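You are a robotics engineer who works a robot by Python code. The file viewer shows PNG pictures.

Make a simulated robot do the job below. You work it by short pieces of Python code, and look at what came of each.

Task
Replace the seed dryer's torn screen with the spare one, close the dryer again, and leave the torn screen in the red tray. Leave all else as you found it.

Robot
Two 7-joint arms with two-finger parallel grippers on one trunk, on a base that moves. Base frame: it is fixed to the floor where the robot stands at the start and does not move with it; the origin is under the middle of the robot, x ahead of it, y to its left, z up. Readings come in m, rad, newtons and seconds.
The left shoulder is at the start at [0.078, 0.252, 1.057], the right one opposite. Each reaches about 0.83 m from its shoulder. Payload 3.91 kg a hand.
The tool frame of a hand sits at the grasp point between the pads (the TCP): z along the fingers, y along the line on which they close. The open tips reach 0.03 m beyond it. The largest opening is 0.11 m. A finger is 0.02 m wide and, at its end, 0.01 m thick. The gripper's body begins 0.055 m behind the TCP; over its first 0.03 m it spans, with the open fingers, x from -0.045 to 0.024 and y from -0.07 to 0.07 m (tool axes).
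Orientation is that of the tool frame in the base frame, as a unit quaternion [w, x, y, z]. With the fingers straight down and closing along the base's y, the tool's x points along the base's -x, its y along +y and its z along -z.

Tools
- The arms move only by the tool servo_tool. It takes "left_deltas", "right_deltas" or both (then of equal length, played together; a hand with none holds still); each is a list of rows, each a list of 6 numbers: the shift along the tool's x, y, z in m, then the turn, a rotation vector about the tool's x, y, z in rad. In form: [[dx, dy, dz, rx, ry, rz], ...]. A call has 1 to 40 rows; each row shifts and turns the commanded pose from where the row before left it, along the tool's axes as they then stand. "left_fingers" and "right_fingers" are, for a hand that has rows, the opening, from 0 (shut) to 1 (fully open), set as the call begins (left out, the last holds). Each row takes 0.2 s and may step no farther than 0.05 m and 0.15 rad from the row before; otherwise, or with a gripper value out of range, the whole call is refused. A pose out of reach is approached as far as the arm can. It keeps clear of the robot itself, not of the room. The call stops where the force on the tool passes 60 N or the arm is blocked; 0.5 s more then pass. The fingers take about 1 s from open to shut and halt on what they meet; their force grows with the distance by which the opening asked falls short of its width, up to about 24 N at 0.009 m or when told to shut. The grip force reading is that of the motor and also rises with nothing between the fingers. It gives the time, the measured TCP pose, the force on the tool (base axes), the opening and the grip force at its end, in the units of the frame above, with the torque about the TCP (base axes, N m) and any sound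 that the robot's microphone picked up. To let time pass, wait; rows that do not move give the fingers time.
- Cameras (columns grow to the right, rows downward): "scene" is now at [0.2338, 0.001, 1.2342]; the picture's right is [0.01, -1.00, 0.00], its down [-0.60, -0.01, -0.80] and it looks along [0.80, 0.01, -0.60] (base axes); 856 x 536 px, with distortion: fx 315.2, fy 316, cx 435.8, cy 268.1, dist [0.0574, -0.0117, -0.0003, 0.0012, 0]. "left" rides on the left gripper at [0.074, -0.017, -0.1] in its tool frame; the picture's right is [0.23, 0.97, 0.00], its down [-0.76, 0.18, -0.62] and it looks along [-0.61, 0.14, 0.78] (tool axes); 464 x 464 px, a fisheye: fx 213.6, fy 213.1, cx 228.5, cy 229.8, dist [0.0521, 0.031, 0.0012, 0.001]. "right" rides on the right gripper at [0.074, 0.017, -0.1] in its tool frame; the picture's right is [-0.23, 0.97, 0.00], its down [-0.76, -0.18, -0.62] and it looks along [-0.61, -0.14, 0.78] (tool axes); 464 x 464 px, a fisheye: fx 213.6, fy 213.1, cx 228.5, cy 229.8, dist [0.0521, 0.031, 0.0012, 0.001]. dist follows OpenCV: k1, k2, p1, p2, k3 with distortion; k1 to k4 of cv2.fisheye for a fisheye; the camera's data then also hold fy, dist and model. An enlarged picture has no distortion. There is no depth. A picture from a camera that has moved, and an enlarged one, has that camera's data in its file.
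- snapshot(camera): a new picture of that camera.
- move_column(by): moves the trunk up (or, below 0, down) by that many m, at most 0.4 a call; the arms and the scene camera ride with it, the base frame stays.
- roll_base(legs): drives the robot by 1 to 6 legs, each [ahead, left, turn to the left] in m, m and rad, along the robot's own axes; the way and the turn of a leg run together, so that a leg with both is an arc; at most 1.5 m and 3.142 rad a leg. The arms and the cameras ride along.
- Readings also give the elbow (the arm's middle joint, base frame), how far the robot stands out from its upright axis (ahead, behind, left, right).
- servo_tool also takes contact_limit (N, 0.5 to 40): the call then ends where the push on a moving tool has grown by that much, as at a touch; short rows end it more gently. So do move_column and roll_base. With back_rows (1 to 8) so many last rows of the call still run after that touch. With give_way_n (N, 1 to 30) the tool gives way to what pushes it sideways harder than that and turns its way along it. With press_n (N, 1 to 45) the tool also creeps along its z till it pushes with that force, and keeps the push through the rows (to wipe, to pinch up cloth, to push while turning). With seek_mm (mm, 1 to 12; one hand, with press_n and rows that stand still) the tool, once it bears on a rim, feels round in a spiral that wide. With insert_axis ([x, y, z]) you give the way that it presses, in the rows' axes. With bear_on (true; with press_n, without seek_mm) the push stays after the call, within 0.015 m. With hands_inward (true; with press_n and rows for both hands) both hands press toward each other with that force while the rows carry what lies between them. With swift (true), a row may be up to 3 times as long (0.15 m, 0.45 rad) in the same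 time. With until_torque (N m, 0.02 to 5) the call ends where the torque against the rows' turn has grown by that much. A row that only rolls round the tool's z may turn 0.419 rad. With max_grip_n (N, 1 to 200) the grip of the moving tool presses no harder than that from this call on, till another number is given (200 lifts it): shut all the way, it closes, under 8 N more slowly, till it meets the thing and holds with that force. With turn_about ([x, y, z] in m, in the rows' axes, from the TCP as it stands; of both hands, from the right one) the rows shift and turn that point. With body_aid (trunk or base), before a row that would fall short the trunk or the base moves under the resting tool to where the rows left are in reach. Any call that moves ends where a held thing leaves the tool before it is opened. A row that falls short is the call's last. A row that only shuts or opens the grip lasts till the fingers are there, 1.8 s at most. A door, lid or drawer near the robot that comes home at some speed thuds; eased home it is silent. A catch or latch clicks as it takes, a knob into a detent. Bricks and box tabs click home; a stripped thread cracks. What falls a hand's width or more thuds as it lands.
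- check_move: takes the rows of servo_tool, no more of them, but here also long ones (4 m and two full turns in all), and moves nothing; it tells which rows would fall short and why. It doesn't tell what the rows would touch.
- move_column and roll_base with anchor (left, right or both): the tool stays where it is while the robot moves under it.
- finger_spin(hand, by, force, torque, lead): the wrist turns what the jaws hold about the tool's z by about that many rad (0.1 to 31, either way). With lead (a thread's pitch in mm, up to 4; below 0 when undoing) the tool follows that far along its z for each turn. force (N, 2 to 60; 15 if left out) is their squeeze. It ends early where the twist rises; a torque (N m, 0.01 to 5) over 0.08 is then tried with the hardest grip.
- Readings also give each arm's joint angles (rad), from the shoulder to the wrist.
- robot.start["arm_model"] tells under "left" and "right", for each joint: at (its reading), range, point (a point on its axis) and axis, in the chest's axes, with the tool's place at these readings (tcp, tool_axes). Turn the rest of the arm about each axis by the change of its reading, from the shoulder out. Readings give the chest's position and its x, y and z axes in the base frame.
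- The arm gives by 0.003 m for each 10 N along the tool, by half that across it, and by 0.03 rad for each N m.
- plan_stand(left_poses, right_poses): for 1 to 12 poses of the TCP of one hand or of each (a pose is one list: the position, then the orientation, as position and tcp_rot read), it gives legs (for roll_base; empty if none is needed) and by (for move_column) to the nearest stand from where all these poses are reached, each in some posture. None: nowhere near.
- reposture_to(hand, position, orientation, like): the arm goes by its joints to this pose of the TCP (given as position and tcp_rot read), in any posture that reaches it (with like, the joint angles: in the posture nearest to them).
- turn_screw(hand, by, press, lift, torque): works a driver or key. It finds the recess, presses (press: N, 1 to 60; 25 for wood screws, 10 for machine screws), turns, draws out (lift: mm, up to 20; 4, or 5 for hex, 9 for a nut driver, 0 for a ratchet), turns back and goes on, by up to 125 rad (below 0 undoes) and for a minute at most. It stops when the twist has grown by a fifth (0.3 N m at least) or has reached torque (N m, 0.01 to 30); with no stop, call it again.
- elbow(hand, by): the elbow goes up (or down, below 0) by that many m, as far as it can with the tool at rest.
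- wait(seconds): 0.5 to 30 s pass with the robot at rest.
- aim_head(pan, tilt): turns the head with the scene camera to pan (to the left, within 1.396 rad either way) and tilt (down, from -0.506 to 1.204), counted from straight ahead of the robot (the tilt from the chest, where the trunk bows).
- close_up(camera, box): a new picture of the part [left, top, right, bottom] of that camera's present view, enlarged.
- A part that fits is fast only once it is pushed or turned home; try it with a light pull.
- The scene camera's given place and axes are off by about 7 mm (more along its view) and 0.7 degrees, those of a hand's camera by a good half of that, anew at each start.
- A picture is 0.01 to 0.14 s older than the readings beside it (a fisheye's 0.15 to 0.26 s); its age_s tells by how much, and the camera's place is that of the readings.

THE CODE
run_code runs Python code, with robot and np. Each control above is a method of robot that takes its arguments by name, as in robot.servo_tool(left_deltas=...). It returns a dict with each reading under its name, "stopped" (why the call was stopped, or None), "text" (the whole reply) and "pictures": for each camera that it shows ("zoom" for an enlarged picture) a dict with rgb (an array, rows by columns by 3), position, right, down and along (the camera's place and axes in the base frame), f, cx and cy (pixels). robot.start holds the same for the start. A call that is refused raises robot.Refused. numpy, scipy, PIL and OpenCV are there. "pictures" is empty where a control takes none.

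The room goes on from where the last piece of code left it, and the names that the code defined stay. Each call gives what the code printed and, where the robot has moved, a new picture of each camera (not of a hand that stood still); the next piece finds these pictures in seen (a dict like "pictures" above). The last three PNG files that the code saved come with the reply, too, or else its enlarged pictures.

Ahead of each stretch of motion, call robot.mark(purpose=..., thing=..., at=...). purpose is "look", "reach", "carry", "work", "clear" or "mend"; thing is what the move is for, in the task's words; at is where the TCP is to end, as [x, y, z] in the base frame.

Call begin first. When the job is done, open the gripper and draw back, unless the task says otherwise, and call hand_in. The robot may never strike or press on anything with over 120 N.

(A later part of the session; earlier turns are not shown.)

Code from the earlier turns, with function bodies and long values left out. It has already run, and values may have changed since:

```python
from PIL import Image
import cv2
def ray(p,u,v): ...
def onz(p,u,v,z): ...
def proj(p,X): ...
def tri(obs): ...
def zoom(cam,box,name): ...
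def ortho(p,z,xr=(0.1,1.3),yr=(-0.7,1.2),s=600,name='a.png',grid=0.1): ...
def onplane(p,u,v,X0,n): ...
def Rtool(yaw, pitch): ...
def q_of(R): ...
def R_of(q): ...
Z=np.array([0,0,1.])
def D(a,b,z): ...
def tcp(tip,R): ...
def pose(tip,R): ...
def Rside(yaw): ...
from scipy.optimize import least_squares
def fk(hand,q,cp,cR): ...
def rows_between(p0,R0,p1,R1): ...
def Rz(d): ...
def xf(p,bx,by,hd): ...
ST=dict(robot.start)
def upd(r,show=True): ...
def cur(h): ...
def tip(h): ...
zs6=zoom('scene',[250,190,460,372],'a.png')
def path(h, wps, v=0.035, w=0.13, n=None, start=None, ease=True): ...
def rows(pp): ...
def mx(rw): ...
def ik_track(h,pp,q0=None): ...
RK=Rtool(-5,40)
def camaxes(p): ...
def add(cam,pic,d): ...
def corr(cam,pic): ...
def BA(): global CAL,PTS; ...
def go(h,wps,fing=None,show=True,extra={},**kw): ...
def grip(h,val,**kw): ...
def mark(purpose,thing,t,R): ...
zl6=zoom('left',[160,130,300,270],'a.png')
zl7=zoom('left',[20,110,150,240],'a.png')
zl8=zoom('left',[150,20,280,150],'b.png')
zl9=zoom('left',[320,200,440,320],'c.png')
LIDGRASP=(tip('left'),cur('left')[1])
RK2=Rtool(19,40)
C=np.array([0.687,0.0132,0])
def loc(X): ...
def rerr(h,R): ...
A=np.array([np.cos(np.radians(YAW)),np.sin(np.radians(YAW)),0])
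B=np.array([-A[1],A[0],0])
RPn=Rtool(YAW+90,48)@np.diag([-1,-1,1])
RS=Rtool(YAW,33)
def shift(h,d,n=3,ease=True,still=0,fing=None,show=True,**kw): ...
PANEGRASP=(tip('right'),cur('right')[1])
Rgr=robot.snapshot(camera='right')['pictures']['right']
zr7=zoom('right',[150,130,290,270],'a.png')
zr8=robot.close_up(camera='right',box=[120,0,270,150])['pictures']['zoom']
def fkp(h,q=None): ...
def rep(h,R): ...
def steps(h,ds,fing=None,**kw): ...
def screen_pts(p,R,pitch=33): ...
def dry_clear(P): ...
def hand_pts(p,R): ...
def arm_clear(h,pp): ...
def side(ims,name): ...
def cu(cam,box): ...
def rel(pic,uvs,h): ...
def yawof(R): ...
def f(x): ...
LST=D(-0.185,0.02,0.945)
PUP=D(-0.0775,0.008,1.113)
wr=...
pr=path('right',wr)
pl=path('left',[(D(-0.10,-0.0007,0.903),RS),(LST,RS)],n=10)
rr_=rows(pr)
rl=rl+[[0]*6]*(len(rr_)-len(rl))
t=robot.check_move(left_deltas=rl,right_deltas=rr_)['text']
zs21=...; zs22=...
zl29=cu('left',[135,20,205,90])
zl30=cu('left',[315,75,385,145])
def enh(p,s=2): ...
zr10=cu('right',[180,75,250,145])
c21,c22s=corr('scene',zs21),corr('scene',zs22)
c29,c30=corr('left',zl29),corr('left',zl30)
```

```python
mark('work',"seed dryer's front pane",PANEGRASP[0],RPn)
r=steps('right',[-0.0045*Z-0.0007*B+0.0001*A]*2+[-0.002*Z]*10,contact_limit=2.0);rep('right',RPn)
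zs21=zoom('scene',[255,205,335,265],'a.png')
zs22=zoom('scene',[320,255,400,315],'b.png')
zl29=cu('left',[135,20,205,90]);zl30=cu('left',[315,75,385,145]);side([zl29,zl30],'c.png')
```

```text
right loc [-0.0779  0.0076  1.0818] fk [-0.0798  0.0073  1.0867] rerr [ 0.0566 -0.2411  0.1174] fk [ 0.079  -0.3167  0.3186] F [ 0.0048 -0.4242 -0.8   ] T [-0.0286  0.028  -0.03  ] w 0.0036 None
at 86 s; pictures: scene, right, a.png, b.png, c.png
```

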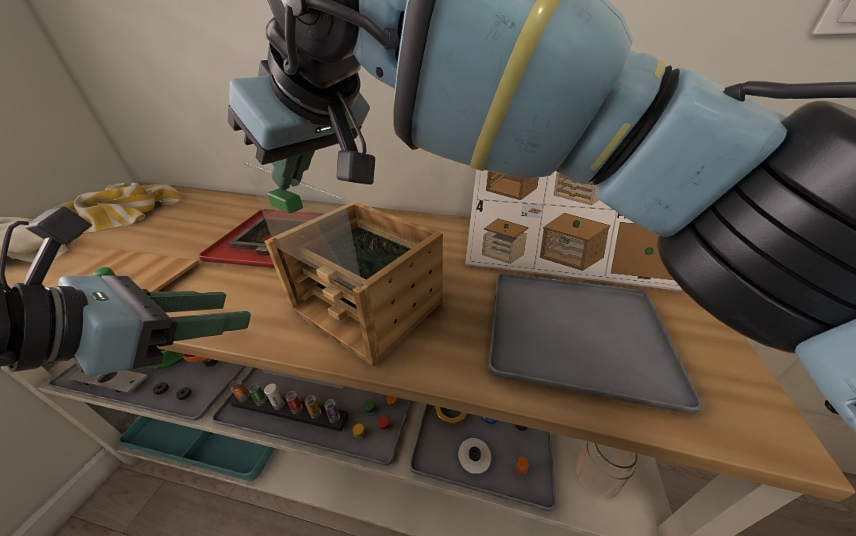

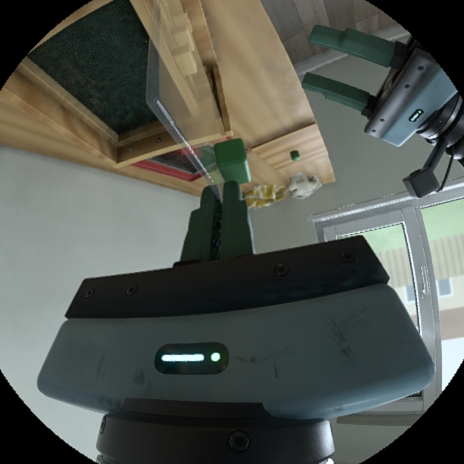

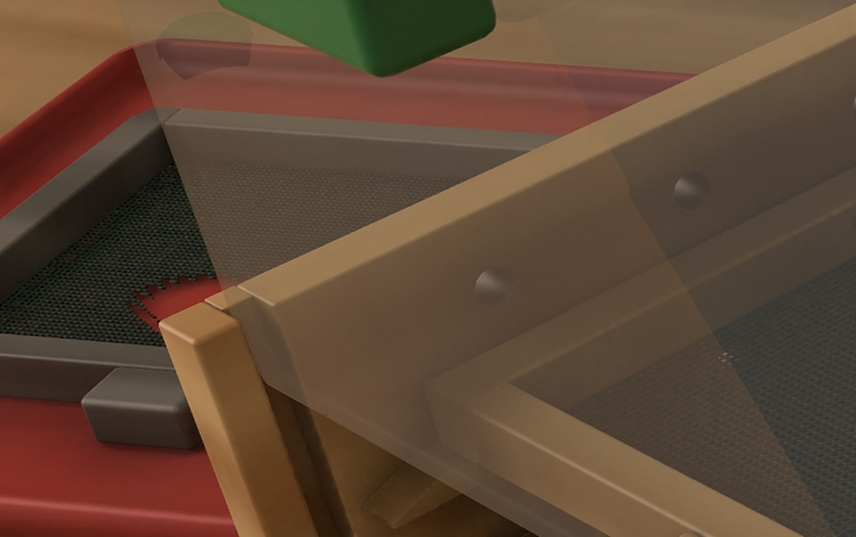

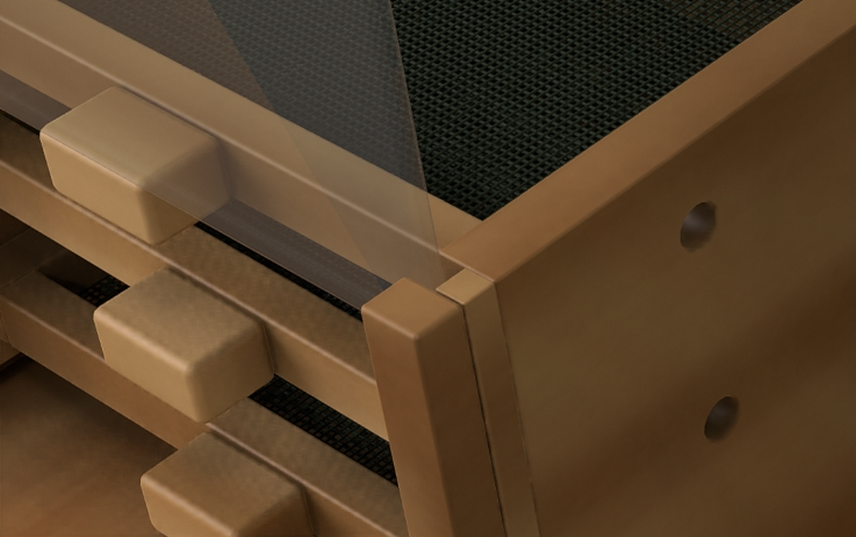

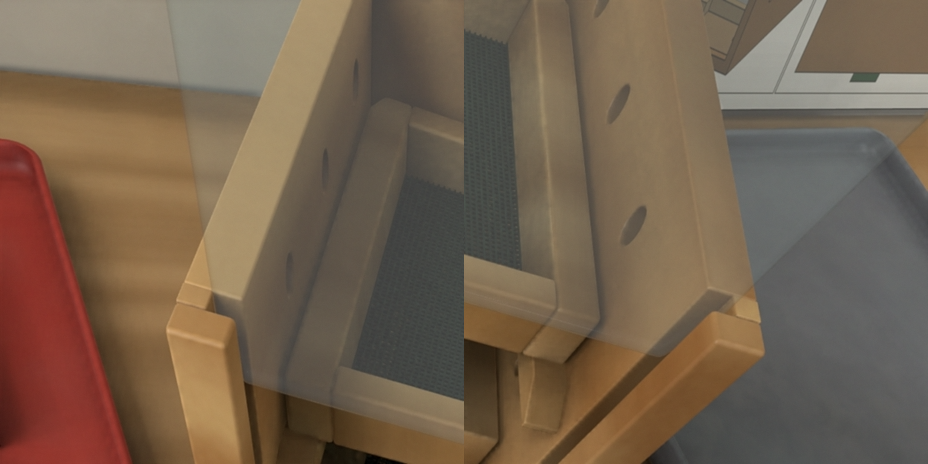

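```python
r=steps('right',[-0.0115*Z+0.00003*A+0.00003*B]*10+[-0.001*Z]*10,contact_limit=3.5);rep('right',RPn);print(loc(PANEGRASP[0]))
zr11=cu('right',[150,130,290,270]);side([zr7,zr11],'a.png')
z=zoom('left',[135,30,385,210],'b.png')
```

```text
right loc [-0.0775  0.0084  1.0052] fk [-0.0792  0.0078  1.0088] rerr [ 0.0008 -0.3781  0.1784] fk [ 0.0907 -0.4231  0.22  ] F [ 1.7002 -0.2636 -1.1   ] T [ 0.0156 -0.1271  0.03  ] w 0.0035 stopped in row 8 (right hand): the force on the tool changed by as much as was asked; the commanded pose now lies on the row's line, as far along as the tool got
[-0.0775  0.0084  0.9613]
at 90 s; pictures: scene, right, a.png, b.png
```

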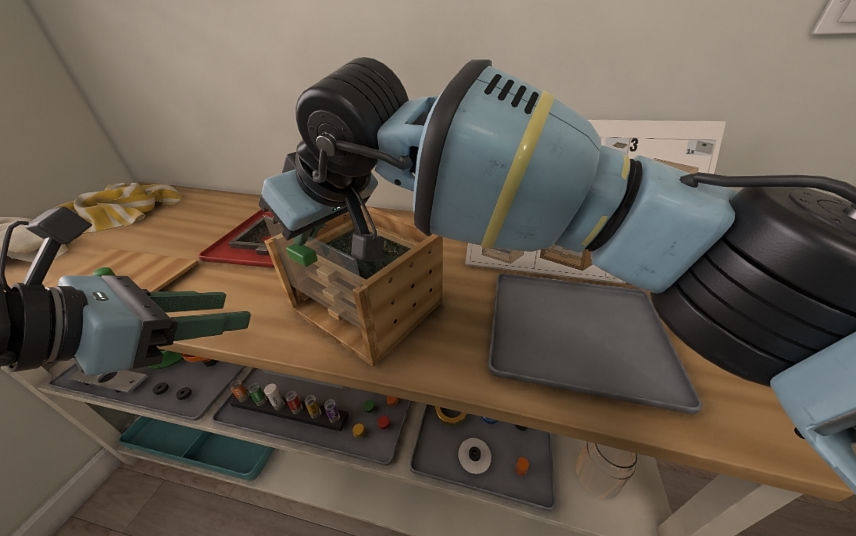

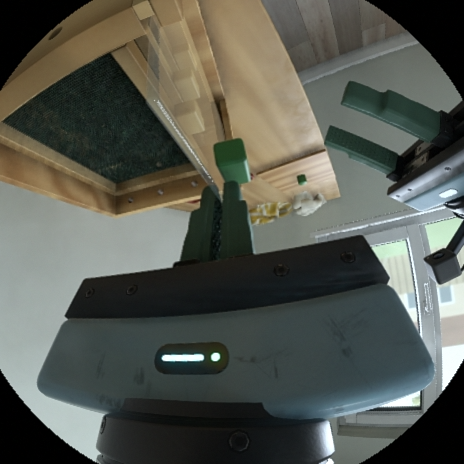

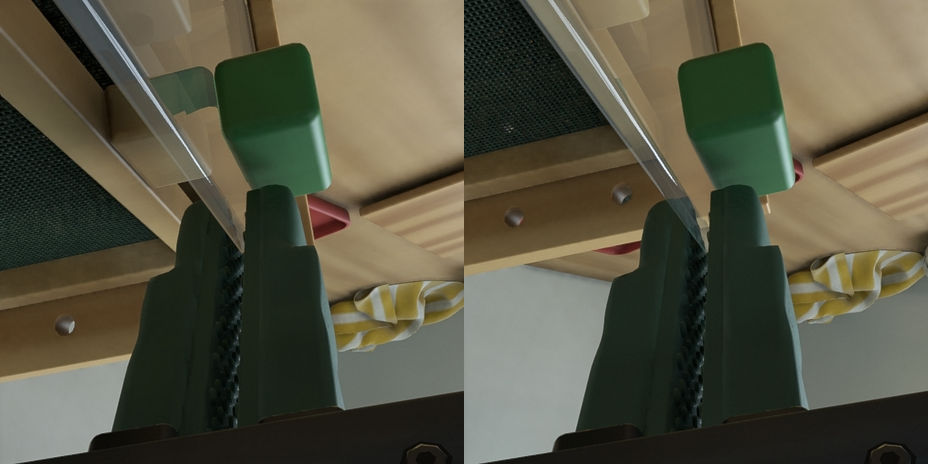

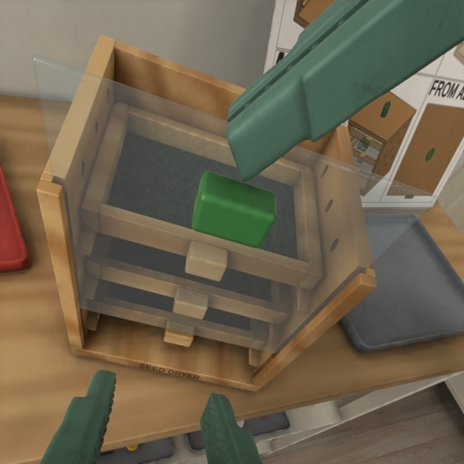

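```python
r=steps('right',[-0.002*Z+0.001*A]+[-0.009*Z+0.0001*A]*4+[-0.001*Z]*10,contact_limit=3.5);rep('right',RPn);print(loc(PANEGRASP[0]))
zr11=cu('right',[150,130,290,270]);side([zr7,zr11],'a.png')
z=zoom('left',[135,30,385,210],'b.png')
side([Rgr,robot.snapshot(camera='right')['pictures']['right']],'c.png')
```

```text
right loc [-0.0763  0.0079  0.9611] fk [-0.078   0.0071  0.9643] rerr [-0.157  -0.1985  0.2475] fk [-0.0436 -0.2459  0.2051] F [0.7593 1.6351 0.4   ] T [-0.0917 -0.0223  0.01  ] w 0.0034 stopped in row 15 (right hand): the force on the tool changed by as much as was asked; the commanded pose now lies on the row's line, as far along as the tool got
[-0.0775  0.0084  0.9613]
at 94 s; pictures: scene, right, a.png, b.png, c.png
```

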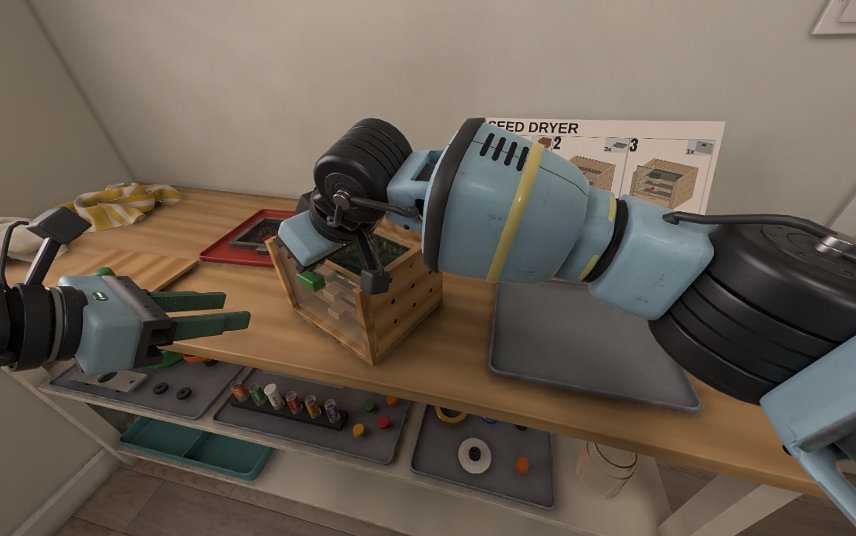

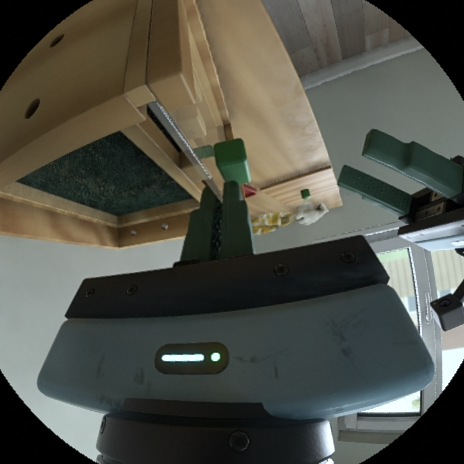

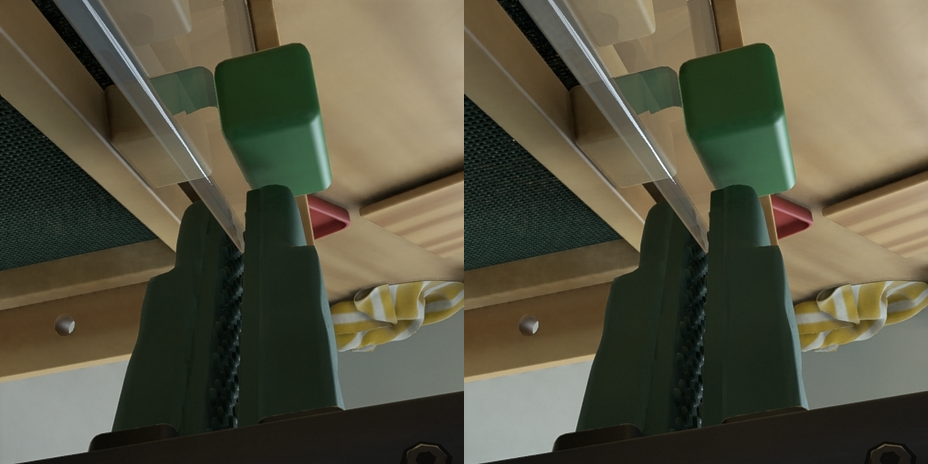

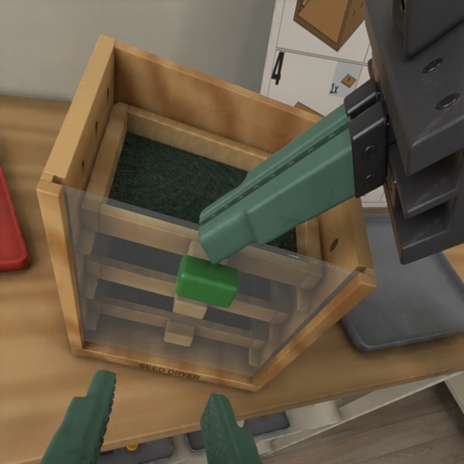

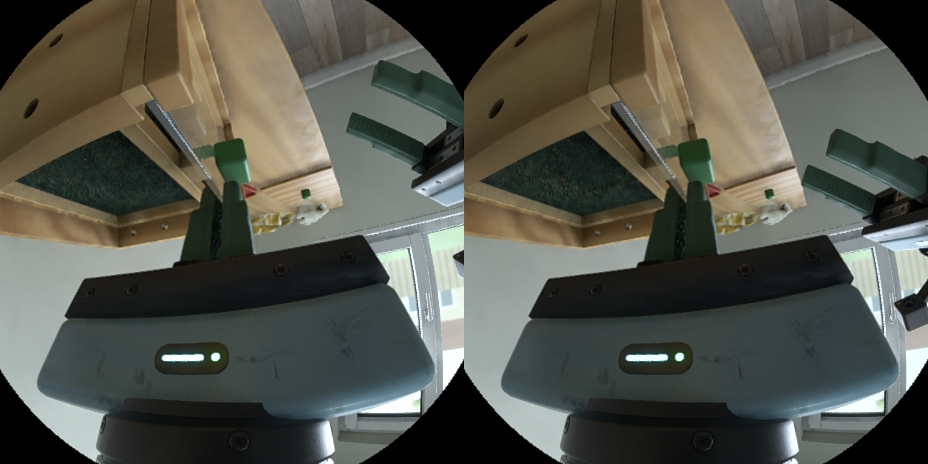

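```python
RREST=np.array([0.44,-0.31,1.04]);RRr=Rtool(5,58)@np.diag([-1,-1,1])
mark('clear',"seed dryer's front pane",RREST,RRr)
r=grip('right',0.25)
LG=np.array([0.8385,0.5046,0.849]);preL=LG-0.03*RK2[:,2]+[0,0,0.004]
wr=[(tip('right')+0.045*Z-0.012*B,RPn),([0.55,-0.08,1.05],Rtool(30,52)@np.diag([-1,-1,1])),(RREST,RRr)]
wl=[([0.66,0.38,0.935],Rtool(-5,37)),(preL-0.045*RK2[:,2],RK2),(preL,RK2)]
pl=path('left',wl,n=18);pr=path('right',wr,n=18)
t=robot.check_move(left_deltas=rows(pl),right_deltas=rows(pr))['text'];print(t,mx(rows(pl)),mx(rows(pr)),min(dry_clear(hand_pts(*x)) for x in pl))
if t.startswith('every'):
    mark('reach',"seed dryer's lid",LG,RK2)
    r=upd(robot.servo_tool(left_deltas=rows(pl),right_deltas=rows(pr),left_fingers=0.5));print(preL);rep('left',RK2)
    za=cu('left',[160,130,300,270]);side([zl6,za],'a.png')
    z1,z2,z3=cu('left',[20,110,150,240]),cu('left',[150,20,280,150]),cu('left',[320,200,440,320]);side([z1,z2,z3],'b.png')
    zs23=zoom('scene',[255,195,455,320],'c.png')
```

```text
stopped: None t 94.8
left tip [0.573  0.1596 0.9455] F [-0.5, -0.7, 0.1] T [-0.06, 0.02, -0.02] w 0.0492 g 0.0 q [1.89, 1.395, -1.262, 2.258, -1.88, 0.688, 0.372] el [0.2617, 0.5406, 1.042]
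right tip [0.6392 0.0733 0.9611] F [-0.1, -0.4, 0.5] T [-0.01, 0.0, 0.0] w 0.0275 g 0.1 q [2.178, -0.019, -1.401, 1.241, -1.829, 1.051, -2.789] el [0.3643, -0.2844, 1.0716]
base [-0.0037, 0.0, -0.173] chest [0.0599, -0.0118, 1.0663]
every row is in reach (18, np.float64(0.029), np.float64(0.084)) (18, np.float64(0.034), np.float64(0.051)) 0.08783026426372115
stopped: None t 98.9
left tip [0.8173 0.4967 0.874 ] F [-0.9, 0.4, -0.1] T [0.03, -0.02, -0.01] w 0.0549 g 0.1 q [1.878, 1.052, -1.26, 1.101, -2.264, 0.864, 0.735] el [0.3522, 0.4741, 1.0161]
right tip [ 0.4384 -0.3108  1.0406] F [1.1, -1.0, 0.6] T [0.01, -0.03, -0.01] w 0.0275 g 0.0 q [2.368, 1.044, -1.227, 2.213, -1.595, 1.595, -2.224] el [0.1676, -0.5614, 1.1082]
base [-0.0037, 0.0, -0.173] chest [0.0602, -0.0111, 1.067]
[0.8168 0.4971 0.8723]
left loc [-0.2546  0.4311  0.874 ] fk [-0.2563  0.4304  0.8765] rerr [-0.0124  0.142   0.1067] fk [0.1001 0.0439 0.1608] F [-0.9152 -0.364  -0.1   ] T [ 0.0353  0.0075 -0.01  ] w 0.0549 None
at 99 s; pictures: scene, right, left, a.png, b.png, c.png
```

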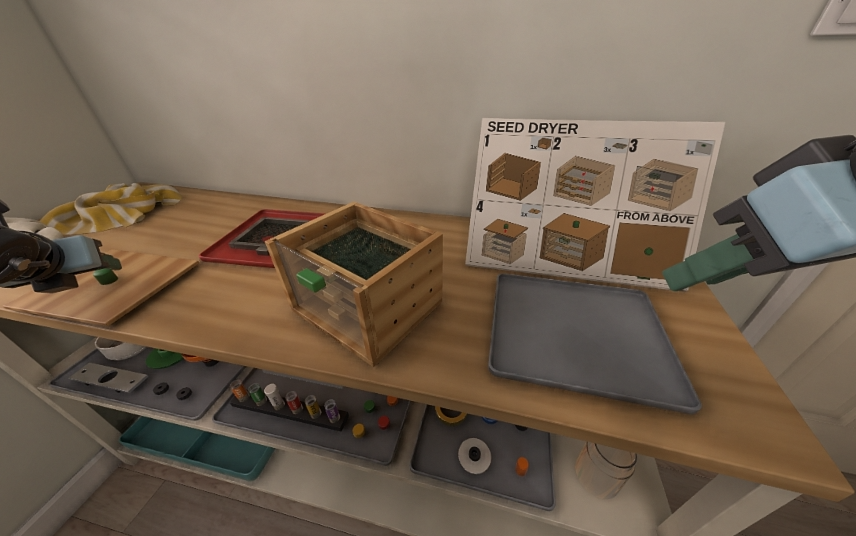

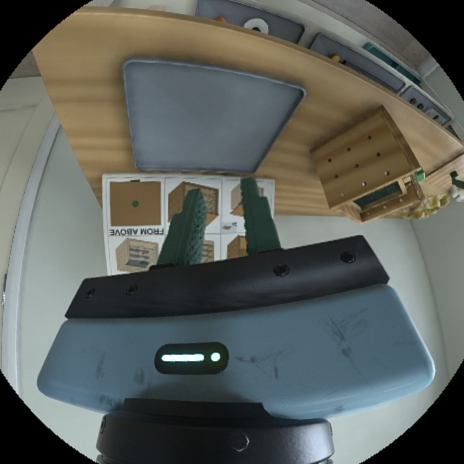

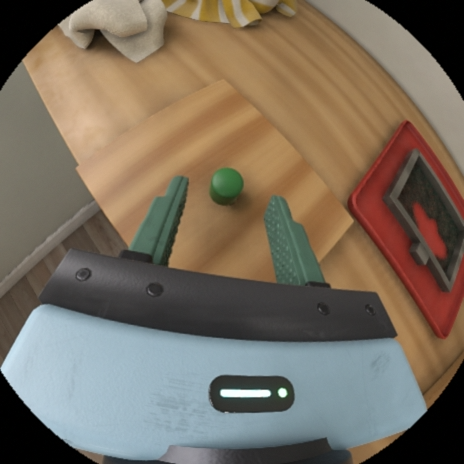

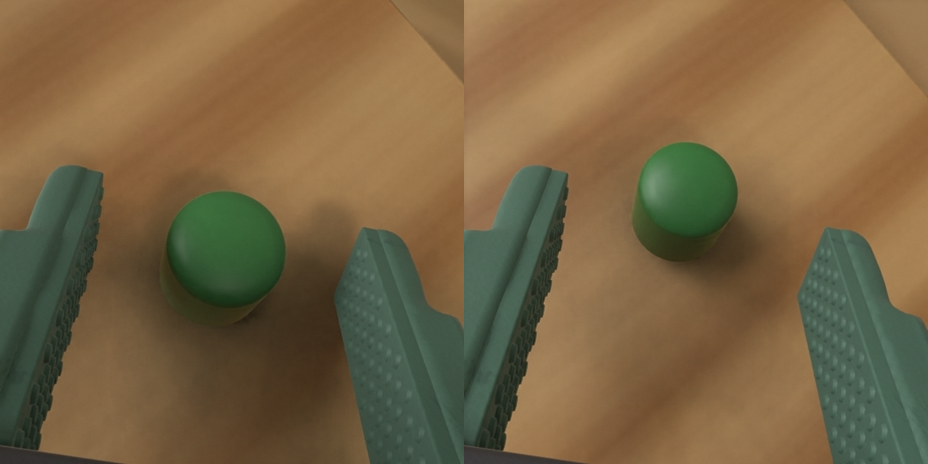

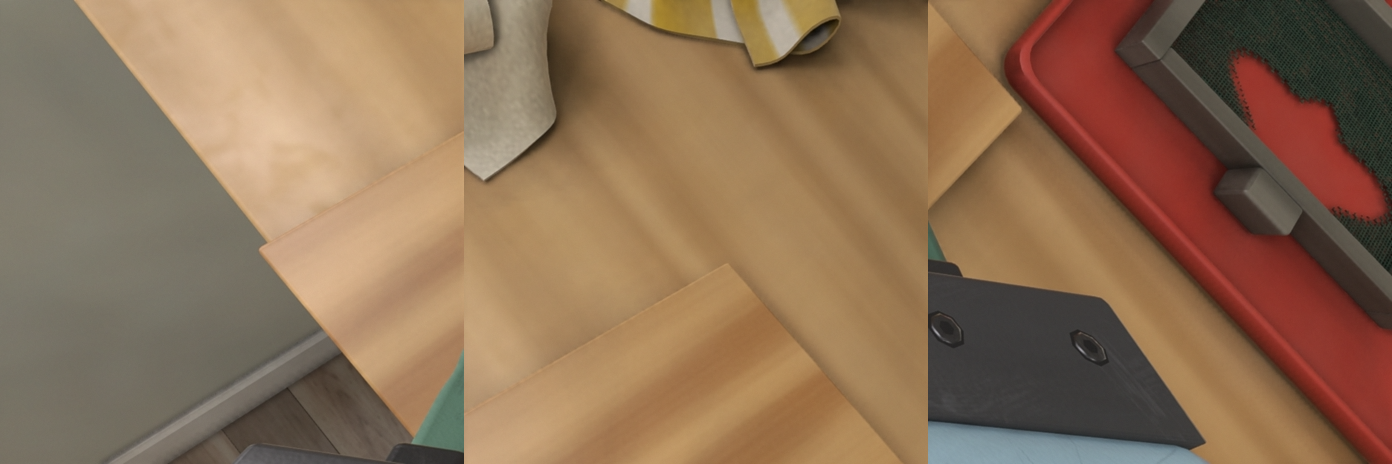

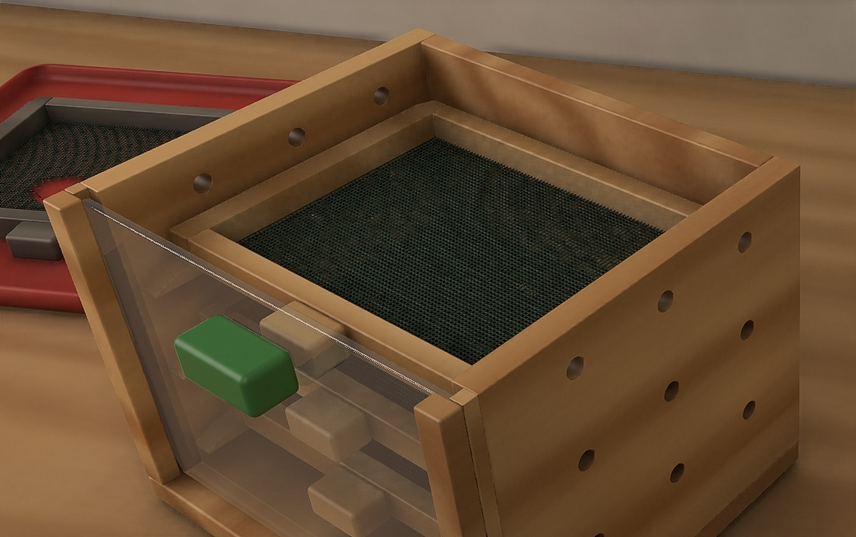

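```python
def relp(pic,uv,h): return rel(pic,[uv],h)[0,:2]
href=corr('left',zl6)['position'][2]-0.976
Pr=np.array([relp(zl7,(186,279),href),relp(zl8,(262,253),href),relp(zl9,(145,155),href),relp(zl6,(226,248),href-0.0245)])
def lidfit(obs):
    Pn=np.array([relp(p,uv,1) for p,uv in obs])
    s=least_squares(lambda x:(Pr@Rz(x[3])[:2,:2].T+x[:2]-Pn*(x[2]-np.array([[0],[0],[0],[0.0245]]))).ravel(),[0,0,0.15,24]);print(s.x,s.fun*1000)
    return np.array([s.x[0],s.x[1],href-s.x[2]]),s.x[3]
dd,dy=lidfit([(z1,(259,249)),(z2,(263,263)),(z3,(94,110)),(za,(224,190))])
print(dd,tip('left')+dd,LG,'yaw now',yawof(cur('left')[1]),'wanted',yawof(LIDGRASP[1])+dy)
if np.linalg.norm(tip('left')+dd-LG)<0.005:
    r=shift('left',dd,n=5,show=False);print(tip('left'));rep('left',RK2)
    za=cu('left',[160,130,300,270]);side([zl6,za],'a.png')
    z1,z2,z3=cu('left',[20,110,150,240]),cu('left',[150,20,280,150]),cu('left',[320,200,440,320]);side([z1,z2,z3],'b.png')
```

```text
[ 0.0227  0.0084  0.176  24.0903] [-0.1062  0.2897 -0.4028 -0.4721  0.3016 -0.1691  0.2073  0.3515]
[ 0.0227  0.0084 -0.0234] [0.8399 0.5051 0.8506] [0.8385 0.5046 0.849 ] yaw now 19.106640736956713 wanted 18.700579529573666
[0.8411 0.5041 0.8483]
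left loc [-0.2433  0.4533  0.8483] fk [-0.2453  0.4517  0.8505] rerr [-0.0124  0.142   0.1067] fk [0.1244 0.101  0.0551] F [-0.4242 -0.0048  1.1   ] T [-0.0072  0.007  -0.01  ] w 0.0549 None
at 100 s; pictures: scene, left, a.png, b.png
```

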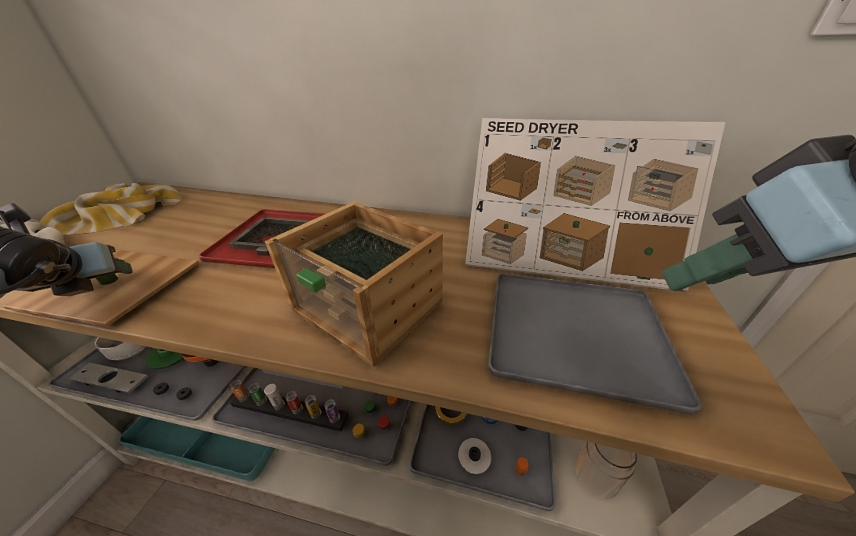

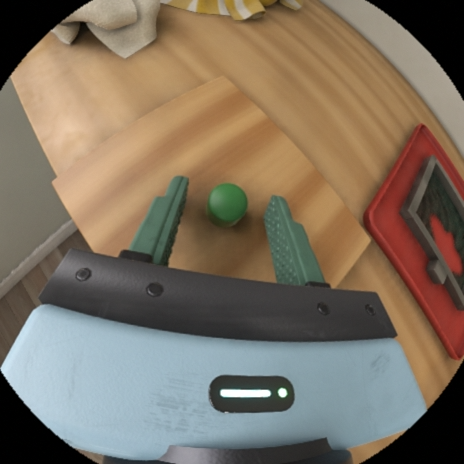

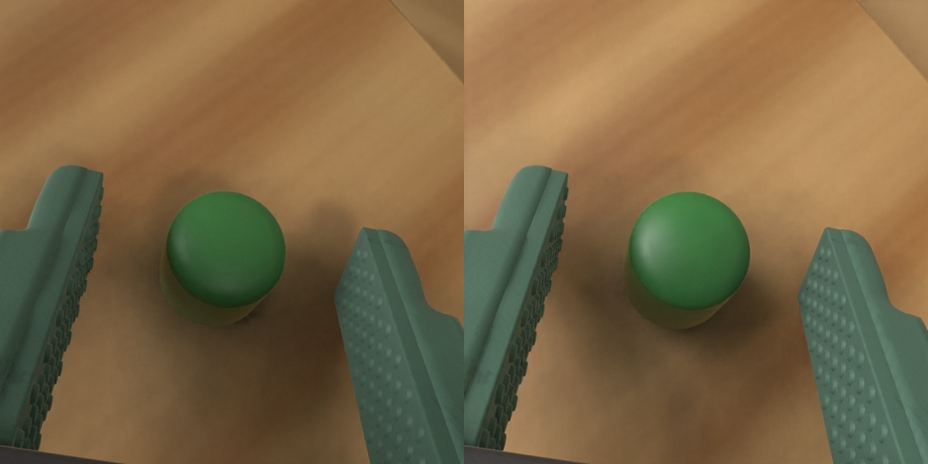

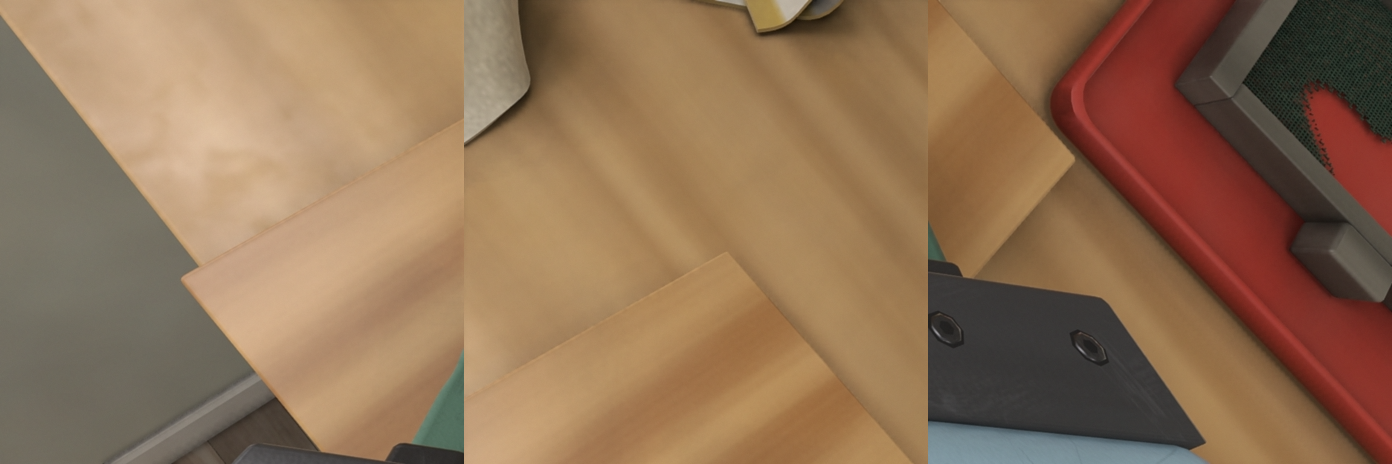

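```python
r=grip('left',0.0)
LIDUP=LIDGRASP[0]+[0,0,0.017]
wl=[(tip('left')+[-0.002,-0.002,0.045],RK2),([0.825,0.47,0.955],RK2),([0.76,0.30,1.035],Rtool(10,40)),(LIDUP+[0.004,0.03,0.022],LIDGRASP[1]),(LIDUP,LIDGRASP[1])]
pl=path('left',wl,v=0.03);t=robot.check_move(left_deltas=rows(pl))['text'];print(t,mx(rows(pl)))
pg=LIDGRASP[0]-0.03*LIDGRASP[1][:,2];LPT=np.array([LIDGRASP[1].T@(D(a,b,0.963)-pg) for a in np.linspace(-0.093,0.094,10) for b in np.linspace(-0.107,0.108,10)])
cl=[round(float(dry_clear(p+LPT@R.T)),3) for p,R in pl];print(cl)
if t.startswith('every') and min(cl)>0.008:
    mark('carry',"seed dryer's lid",LIDGRASP[0],RK)
    r=upd(robot.servo_tool(left_deltas=rows(pl)));rep('left',LIDGRASP[1]);print(loc(LIDGRASP[0]))
    z1,z2,z3=cu('left',[20,110,150,240]),cu('left',[150,20,280,150]),cu('left',[320,200,440,320]);side([z1,z2,z3],'a.png')
    zs24=zoom('scene',[250,190,460,372],'b.png')
    zr12=cu('right',[320,110,460,250]);side([enh(zr12)],'c.png')
```

```text
stopped: None t 101.1
left tip [0.8411 0.5046 0.8482] F [0.1, 0.5, -0.1] T [-0.02, -0.02, -0.04] w 0.0253 g 23.7 q [1.862, 0.949, -1.257, 0.892, -2.225, 0.77, 0.637] el [0.3729, 0.4487, 1.0048]
right tip [ 0.4387 -0.3105  1.0406] F [-0.7, -0.3, -0.2] T [-0.03, 0.02, 0.04] w 0.0275 g 0.2 q [2.37, 1.042, -1.229, 2.211, -1.595, 1.595, -2.224] el [0.1694, -0.5628, 1.1094]
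base [-0.0037, 0.0, -0.173] chest [0.0602, -0.011, 1.067]
every row is in reach (23, np.float64(0.031), np.float64(0.03))
[0.27, 0.269, 0.268, 0.263, 0.248, 0.23, 0.209, 0.184, 0.157, 0.129, 0.102, 0.076, 0.054, 0.038, 0.035, 0.035, 0.035, 0.034, 0.034, 0.033, 0.033, 0.031, 0.018, 0.01]
stopped: None t 106.1
left tip [0.6911 0.0134 1.0117] F [-0.6, -0.4, -1.8] T [-0.02, 0.04, 0.0] w 0.0253 g 24.2 q [2.154, 0.503, -1.3, 1.721, -2.347, 1.555, 1.19] el [0.4441, 0.315, 1.072]
right tip [ 0.4388 -0.3104  1.0405] F [-0.7, 0.2, -0.9] T [0.01, -0.03, -0.01] w 0.0275 g 0.1 q [2.384, 1.045, -1.25, 2.213, -1.593, 1.585, -2.224] el [0.1667, -0.5624, 1.1128]
base [-0.0037, 0.0, -0.173] chest [0.0602, -0.0108, 1.0673]
left loc [0.0027 0.0031 1.0117] fk [0.0013 0.0035 1.013 ] rerr [-0.0278  0.1821  0.0511] fk [0.0868 0.1883 0.0165] F [-0.1334 -0.7087 -1.8   ] T [-0.0426  0.0137  0.    ] w 0.0253 None
[0.0051 0.0041 0.9928]
at 106 s; pictures: scene, left, a.png, b.png, c.png
```

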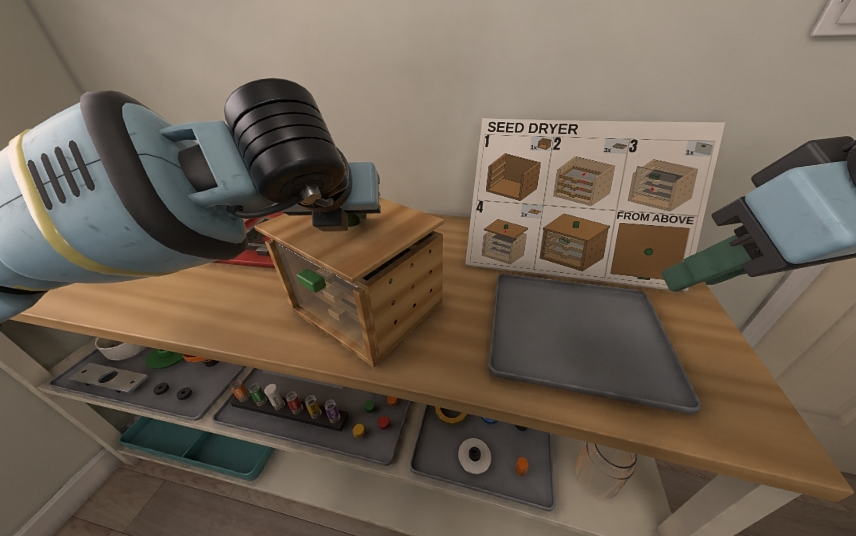

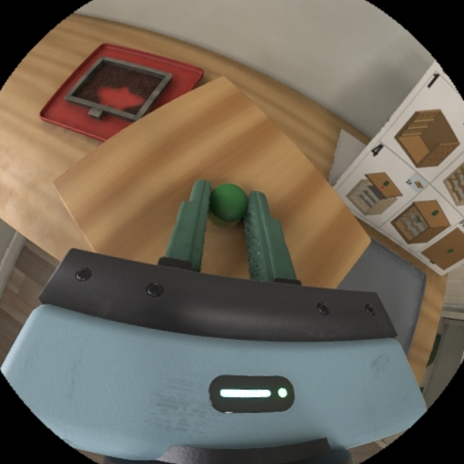

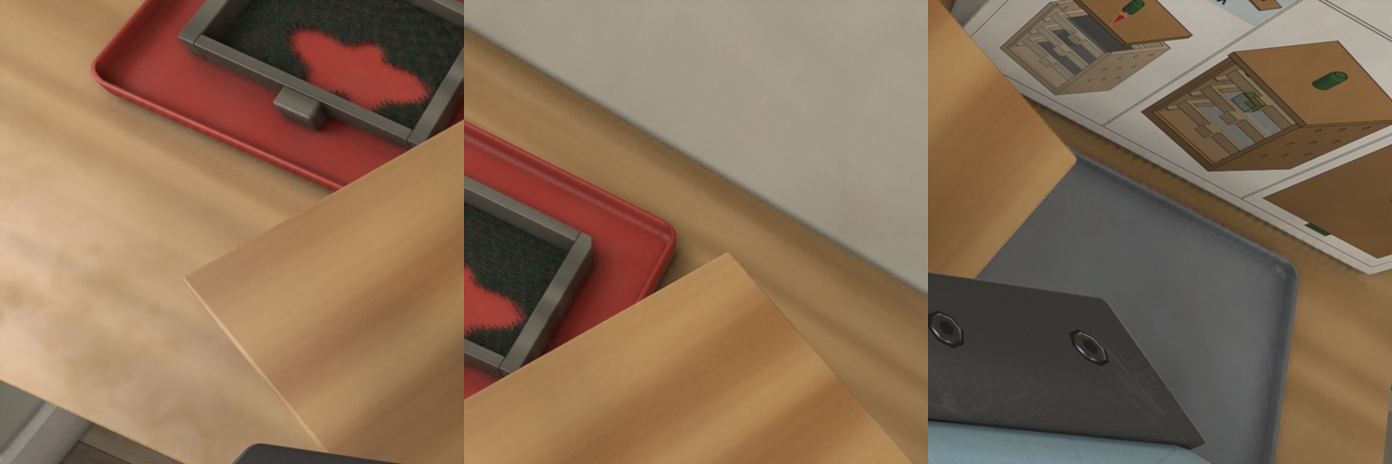

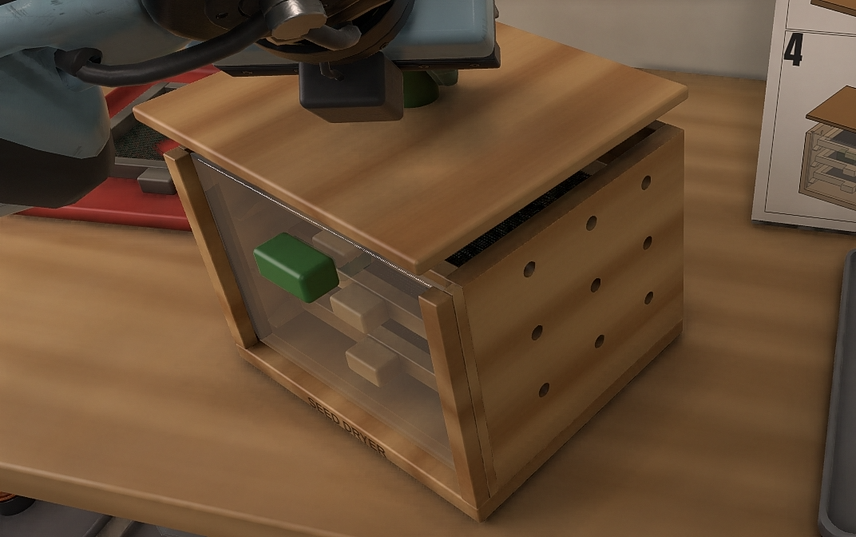

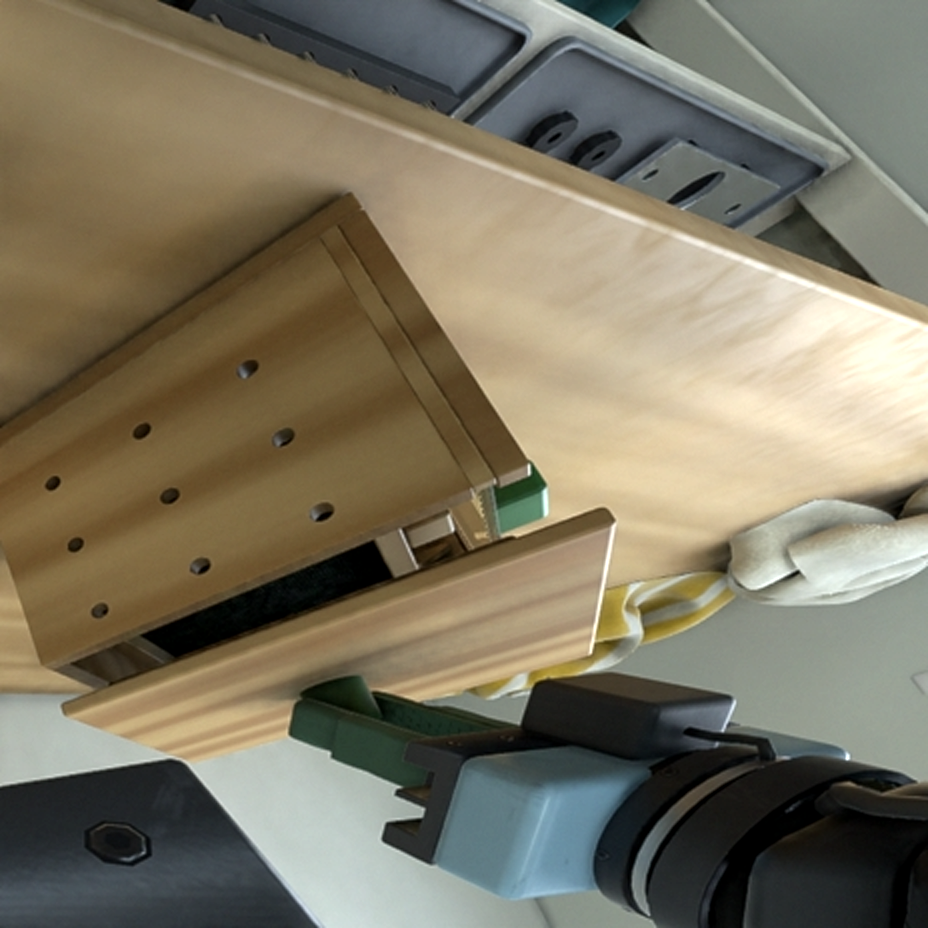

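```python
c6=corr('scene',zs6)
P0=np.array([onz(c6,*uv,0.976) for uv in [(152,143),(436,299),(692,118)]])
now=np.array([(133,111),(417,264),(689,87)])+[0.5,-0.5]
def f(x,w): return np.r_[(proj(c6,(P0-C)@Rz(x[3]).T+C+x[0]*A+x[1]*B+x[2]*Z)-now).ravel(),w*(x[2]-0.020)/0.001]
for w in (0,1):
    s=least_squares(f,[0,0,0.02,0],args=(w,));print(s.x,s.fun)
print('fk orig',loc(fkp('left',[2.314,0.525,-1.567,1.728,-2.25,1.401,1.335])[0]))
p,R,_=fk('left',ST['left_joint angles'],np.array(ST['chest position']),np.array(ST['chest axes']).T);print('fk now',loc(p+0.03*R[:,2]))
cr=corr('right',zr12);cs=corr('scene',zs24)
for n,a,b in [('lidFR',(417,264),(617,518)),('topFR',(436,307),(531,467)),('lidBR',(689,87),(62,712)),('topBR',(684,129),(43,668))]:
    X,e=tri([(cs,*a),(cr,b[0]/2,b[1]/2)]);print(n,loc(X),e)
for k in ('lidFR','topFR','lidBR','topBR'): print(k,loc(PTS[k]))
```

```text
[-0.0033  0.0002  0.0207 -0.5536] [-0.266  -1.3398  0.6871  0.5279 -0.6326  0.6876  0.    ]
[-0.0031  0.0004  0.0205 -0.5464] [-0.0955 -1.2218  0.7101  0.5111 -0.8378  0.7846  0.4651]
fk orig [0.0041 0.0026 0.9944]
fk now [0.0024 0.0038 1.0116]
lidFR [-0.096  -0.1075  0.9998] [0.0013, 0.0013]
topFR [-0.0873 -0.1022  0.9691] [0.0017, 0.0017]
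lidBR [ 0.0884 -0.1087  0.9987] [0.0006, 0.0006]
topBR [ 0.0922 -0.1031  0.9702] [0.001, 0.001]
lidFR [-0.0909 -0.1062  0.976 ]
topFR [-0.0893 -0.1042  0.9695]
lidBR [ 0.0954 -0.1052  0.976 ]
topBR [ 0.0891 -0.1056  0.9698]
at 106 s; pictures: none, as the robot has not moved
```

```python
p,R=cur('left');t0_=tip('left');R1=Rz(0.42)@R;t1=t0_+0.003*A-0.0001*B-0.008*Z
pl=path('left',[(t1,R1)],n=2,ease=False);pl+=path('left',[(t1-0.018*Z,R1)],n=12,ease=False,start=pl[-1])[1:]
r=upd(robot.servo_tool(left_deltas=rows(pl),contact_limit=4.0),False);rep('left',LIDGRASP[1]);print(r['text'][-300:])
zs24=zoom('scene',[250,190,460,372],'b.png')
zr12=cu('right',[320,110,460,250]);side([enh(zr12)],'c.png')
```

```text
left loc [0.0067 0.0029 0.9916] fk [0.0049 0.0029 0.9956] rerr [-0.0708 -0.0662  0.2076] fk [ 0.0853 -0.1182  0.4318] F [-0.777  -0.0795 -1.9   ] T [0.0211 0.0073 0.01  ] w 0.0253 stopped in row 13 (left hand): the force on the tool changed by as much as was asked; the commanded pose now lies on the row's line, as far along as the tool got
4, -0.0116, 1.0667]
chest axes: [[0.8292, -0.145, -0.5399], [0.1722, 0.9851, 0.0], [0.5318, -0.093, 0.8418]]
head pan, tilt: [0.01, 0.644]
stopped in row 13 (left hand): the force on the tool changed by as much as was asked; the commanded pose now lies on the row's line, as far along as the tool got
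at 109 s; pictures: scene, left, b.png, c.png
```

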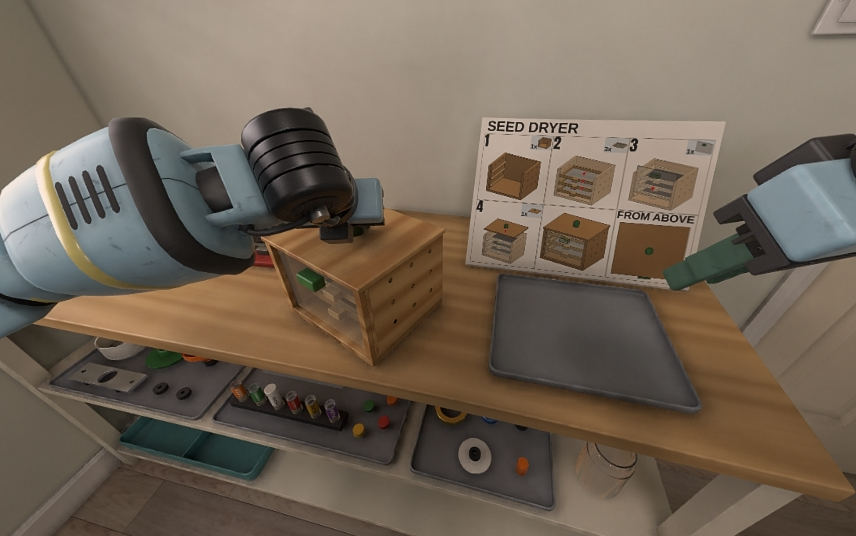

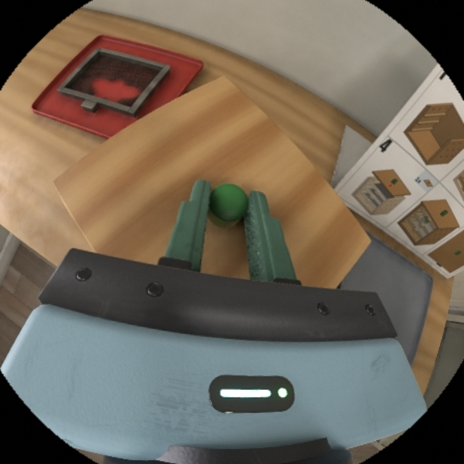

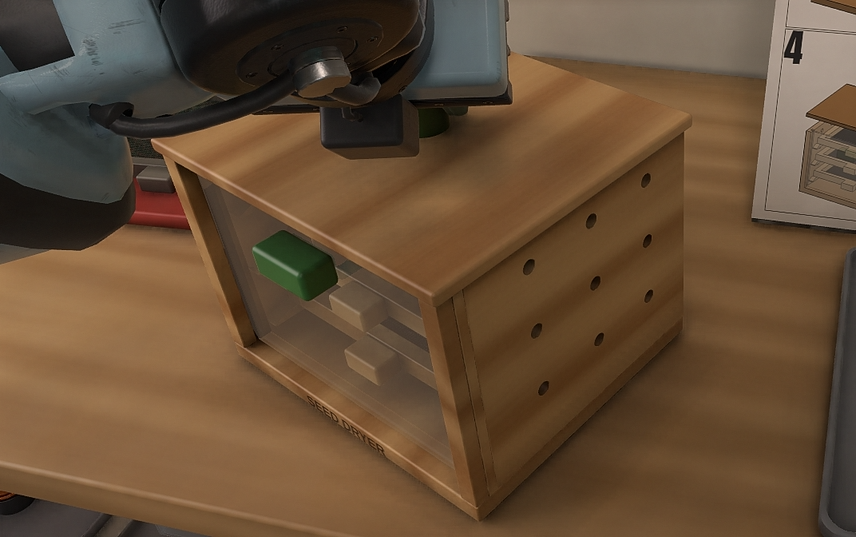

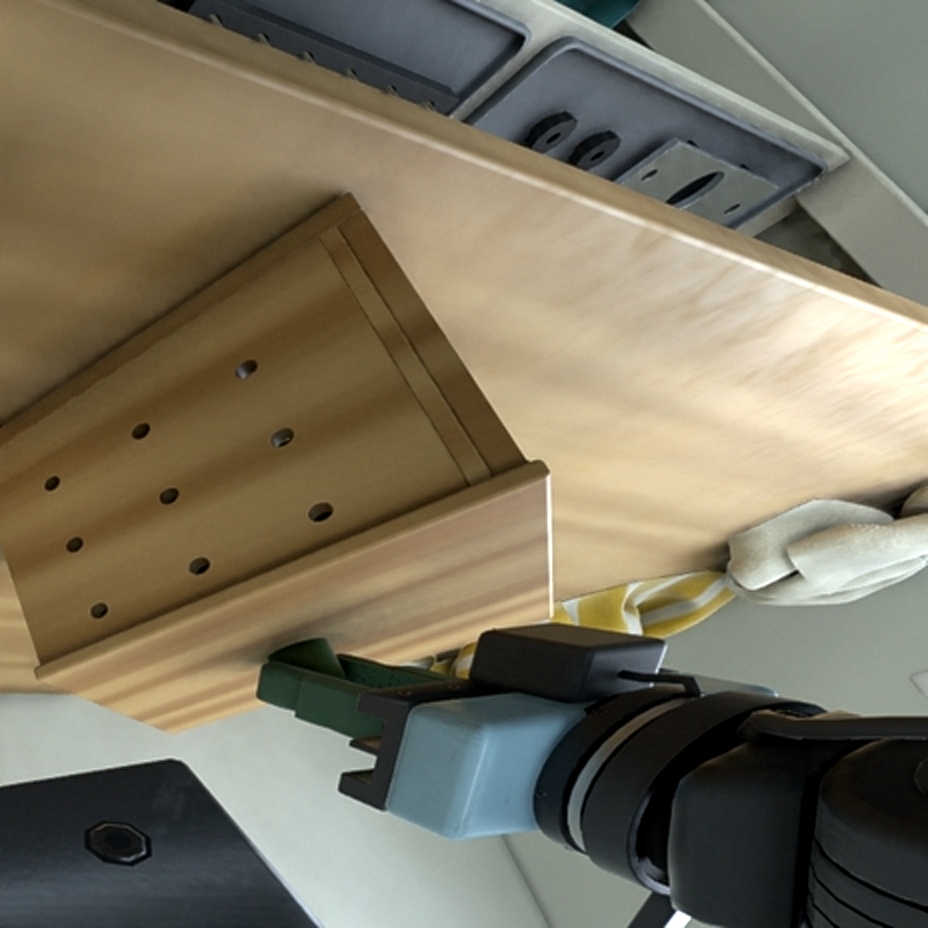

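```python
LEND=np.array([0.55,0.33,1.06])
mark('clear',"seed dryer's lid",LEND,Rtool(-10,42))
r=steps('left',[-0.0006*Z,0*Z,0*Z],fing=0.55);rep('left',LIDGRASP[1])
pl=path('left',[(tip('left')-0.055*RK[:,2]+0.015*Z,RK),(LEND,Rtool(-10,42))]);t=robot.check_move(left_deltas=rows(pl))['text'];print(t)
if t.startswith('every'):
    r=upd(robot.servo_tool(left_deltas=rows(pl)))
    zs25=cu('scene',[250,190,460,372]);Image.fromarray(np.vstack([zs6['rgb'],zs25['rgb']])).save('a.png')
    z=zoom('scene',[180,190,330,290],'b.png')
```

```text
left loc [0.0074 0.0039 0.9895] fk [0.0051 0.0026 0.9937] rerr [-0.0301 -0.0285  0.3598] fk [0.041  0.0038 0.3486] F [-0.1414 -0.0016  0.7   ] T [ 0.0072 -0.007   0.02  ] w 0.0605 None
every row is in reach
stopped: None t 113.6
left tip [0.5477 0.3322 1.0589] F [0.2, -0.4, -0.5] T [0.04, 0.0, -0.01] w 0.0605 g 0.2 q [2.08, 1.6, -0.963, 2.253, -1.742, 1.328, 0.684] el [0.1921, 0.561, 1.0716]
right tip [ 0.4385 -0.3106  1.0405] F [0.1, 1.2, 0.6] T [-0.04, 0.01, 0.01] w 0.0275 g 0.1 q [2.388, 1.045, -1.246, 2.211, -1.59, 1.588, -2.224] el [0.163, -0.5637, 1.1131]
base [-0.0037, 0.0, -0.173] chest [0.0592, -0.0116, 1.0668]
at 114 s; pictures: scene, left, a.png, b.png
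```

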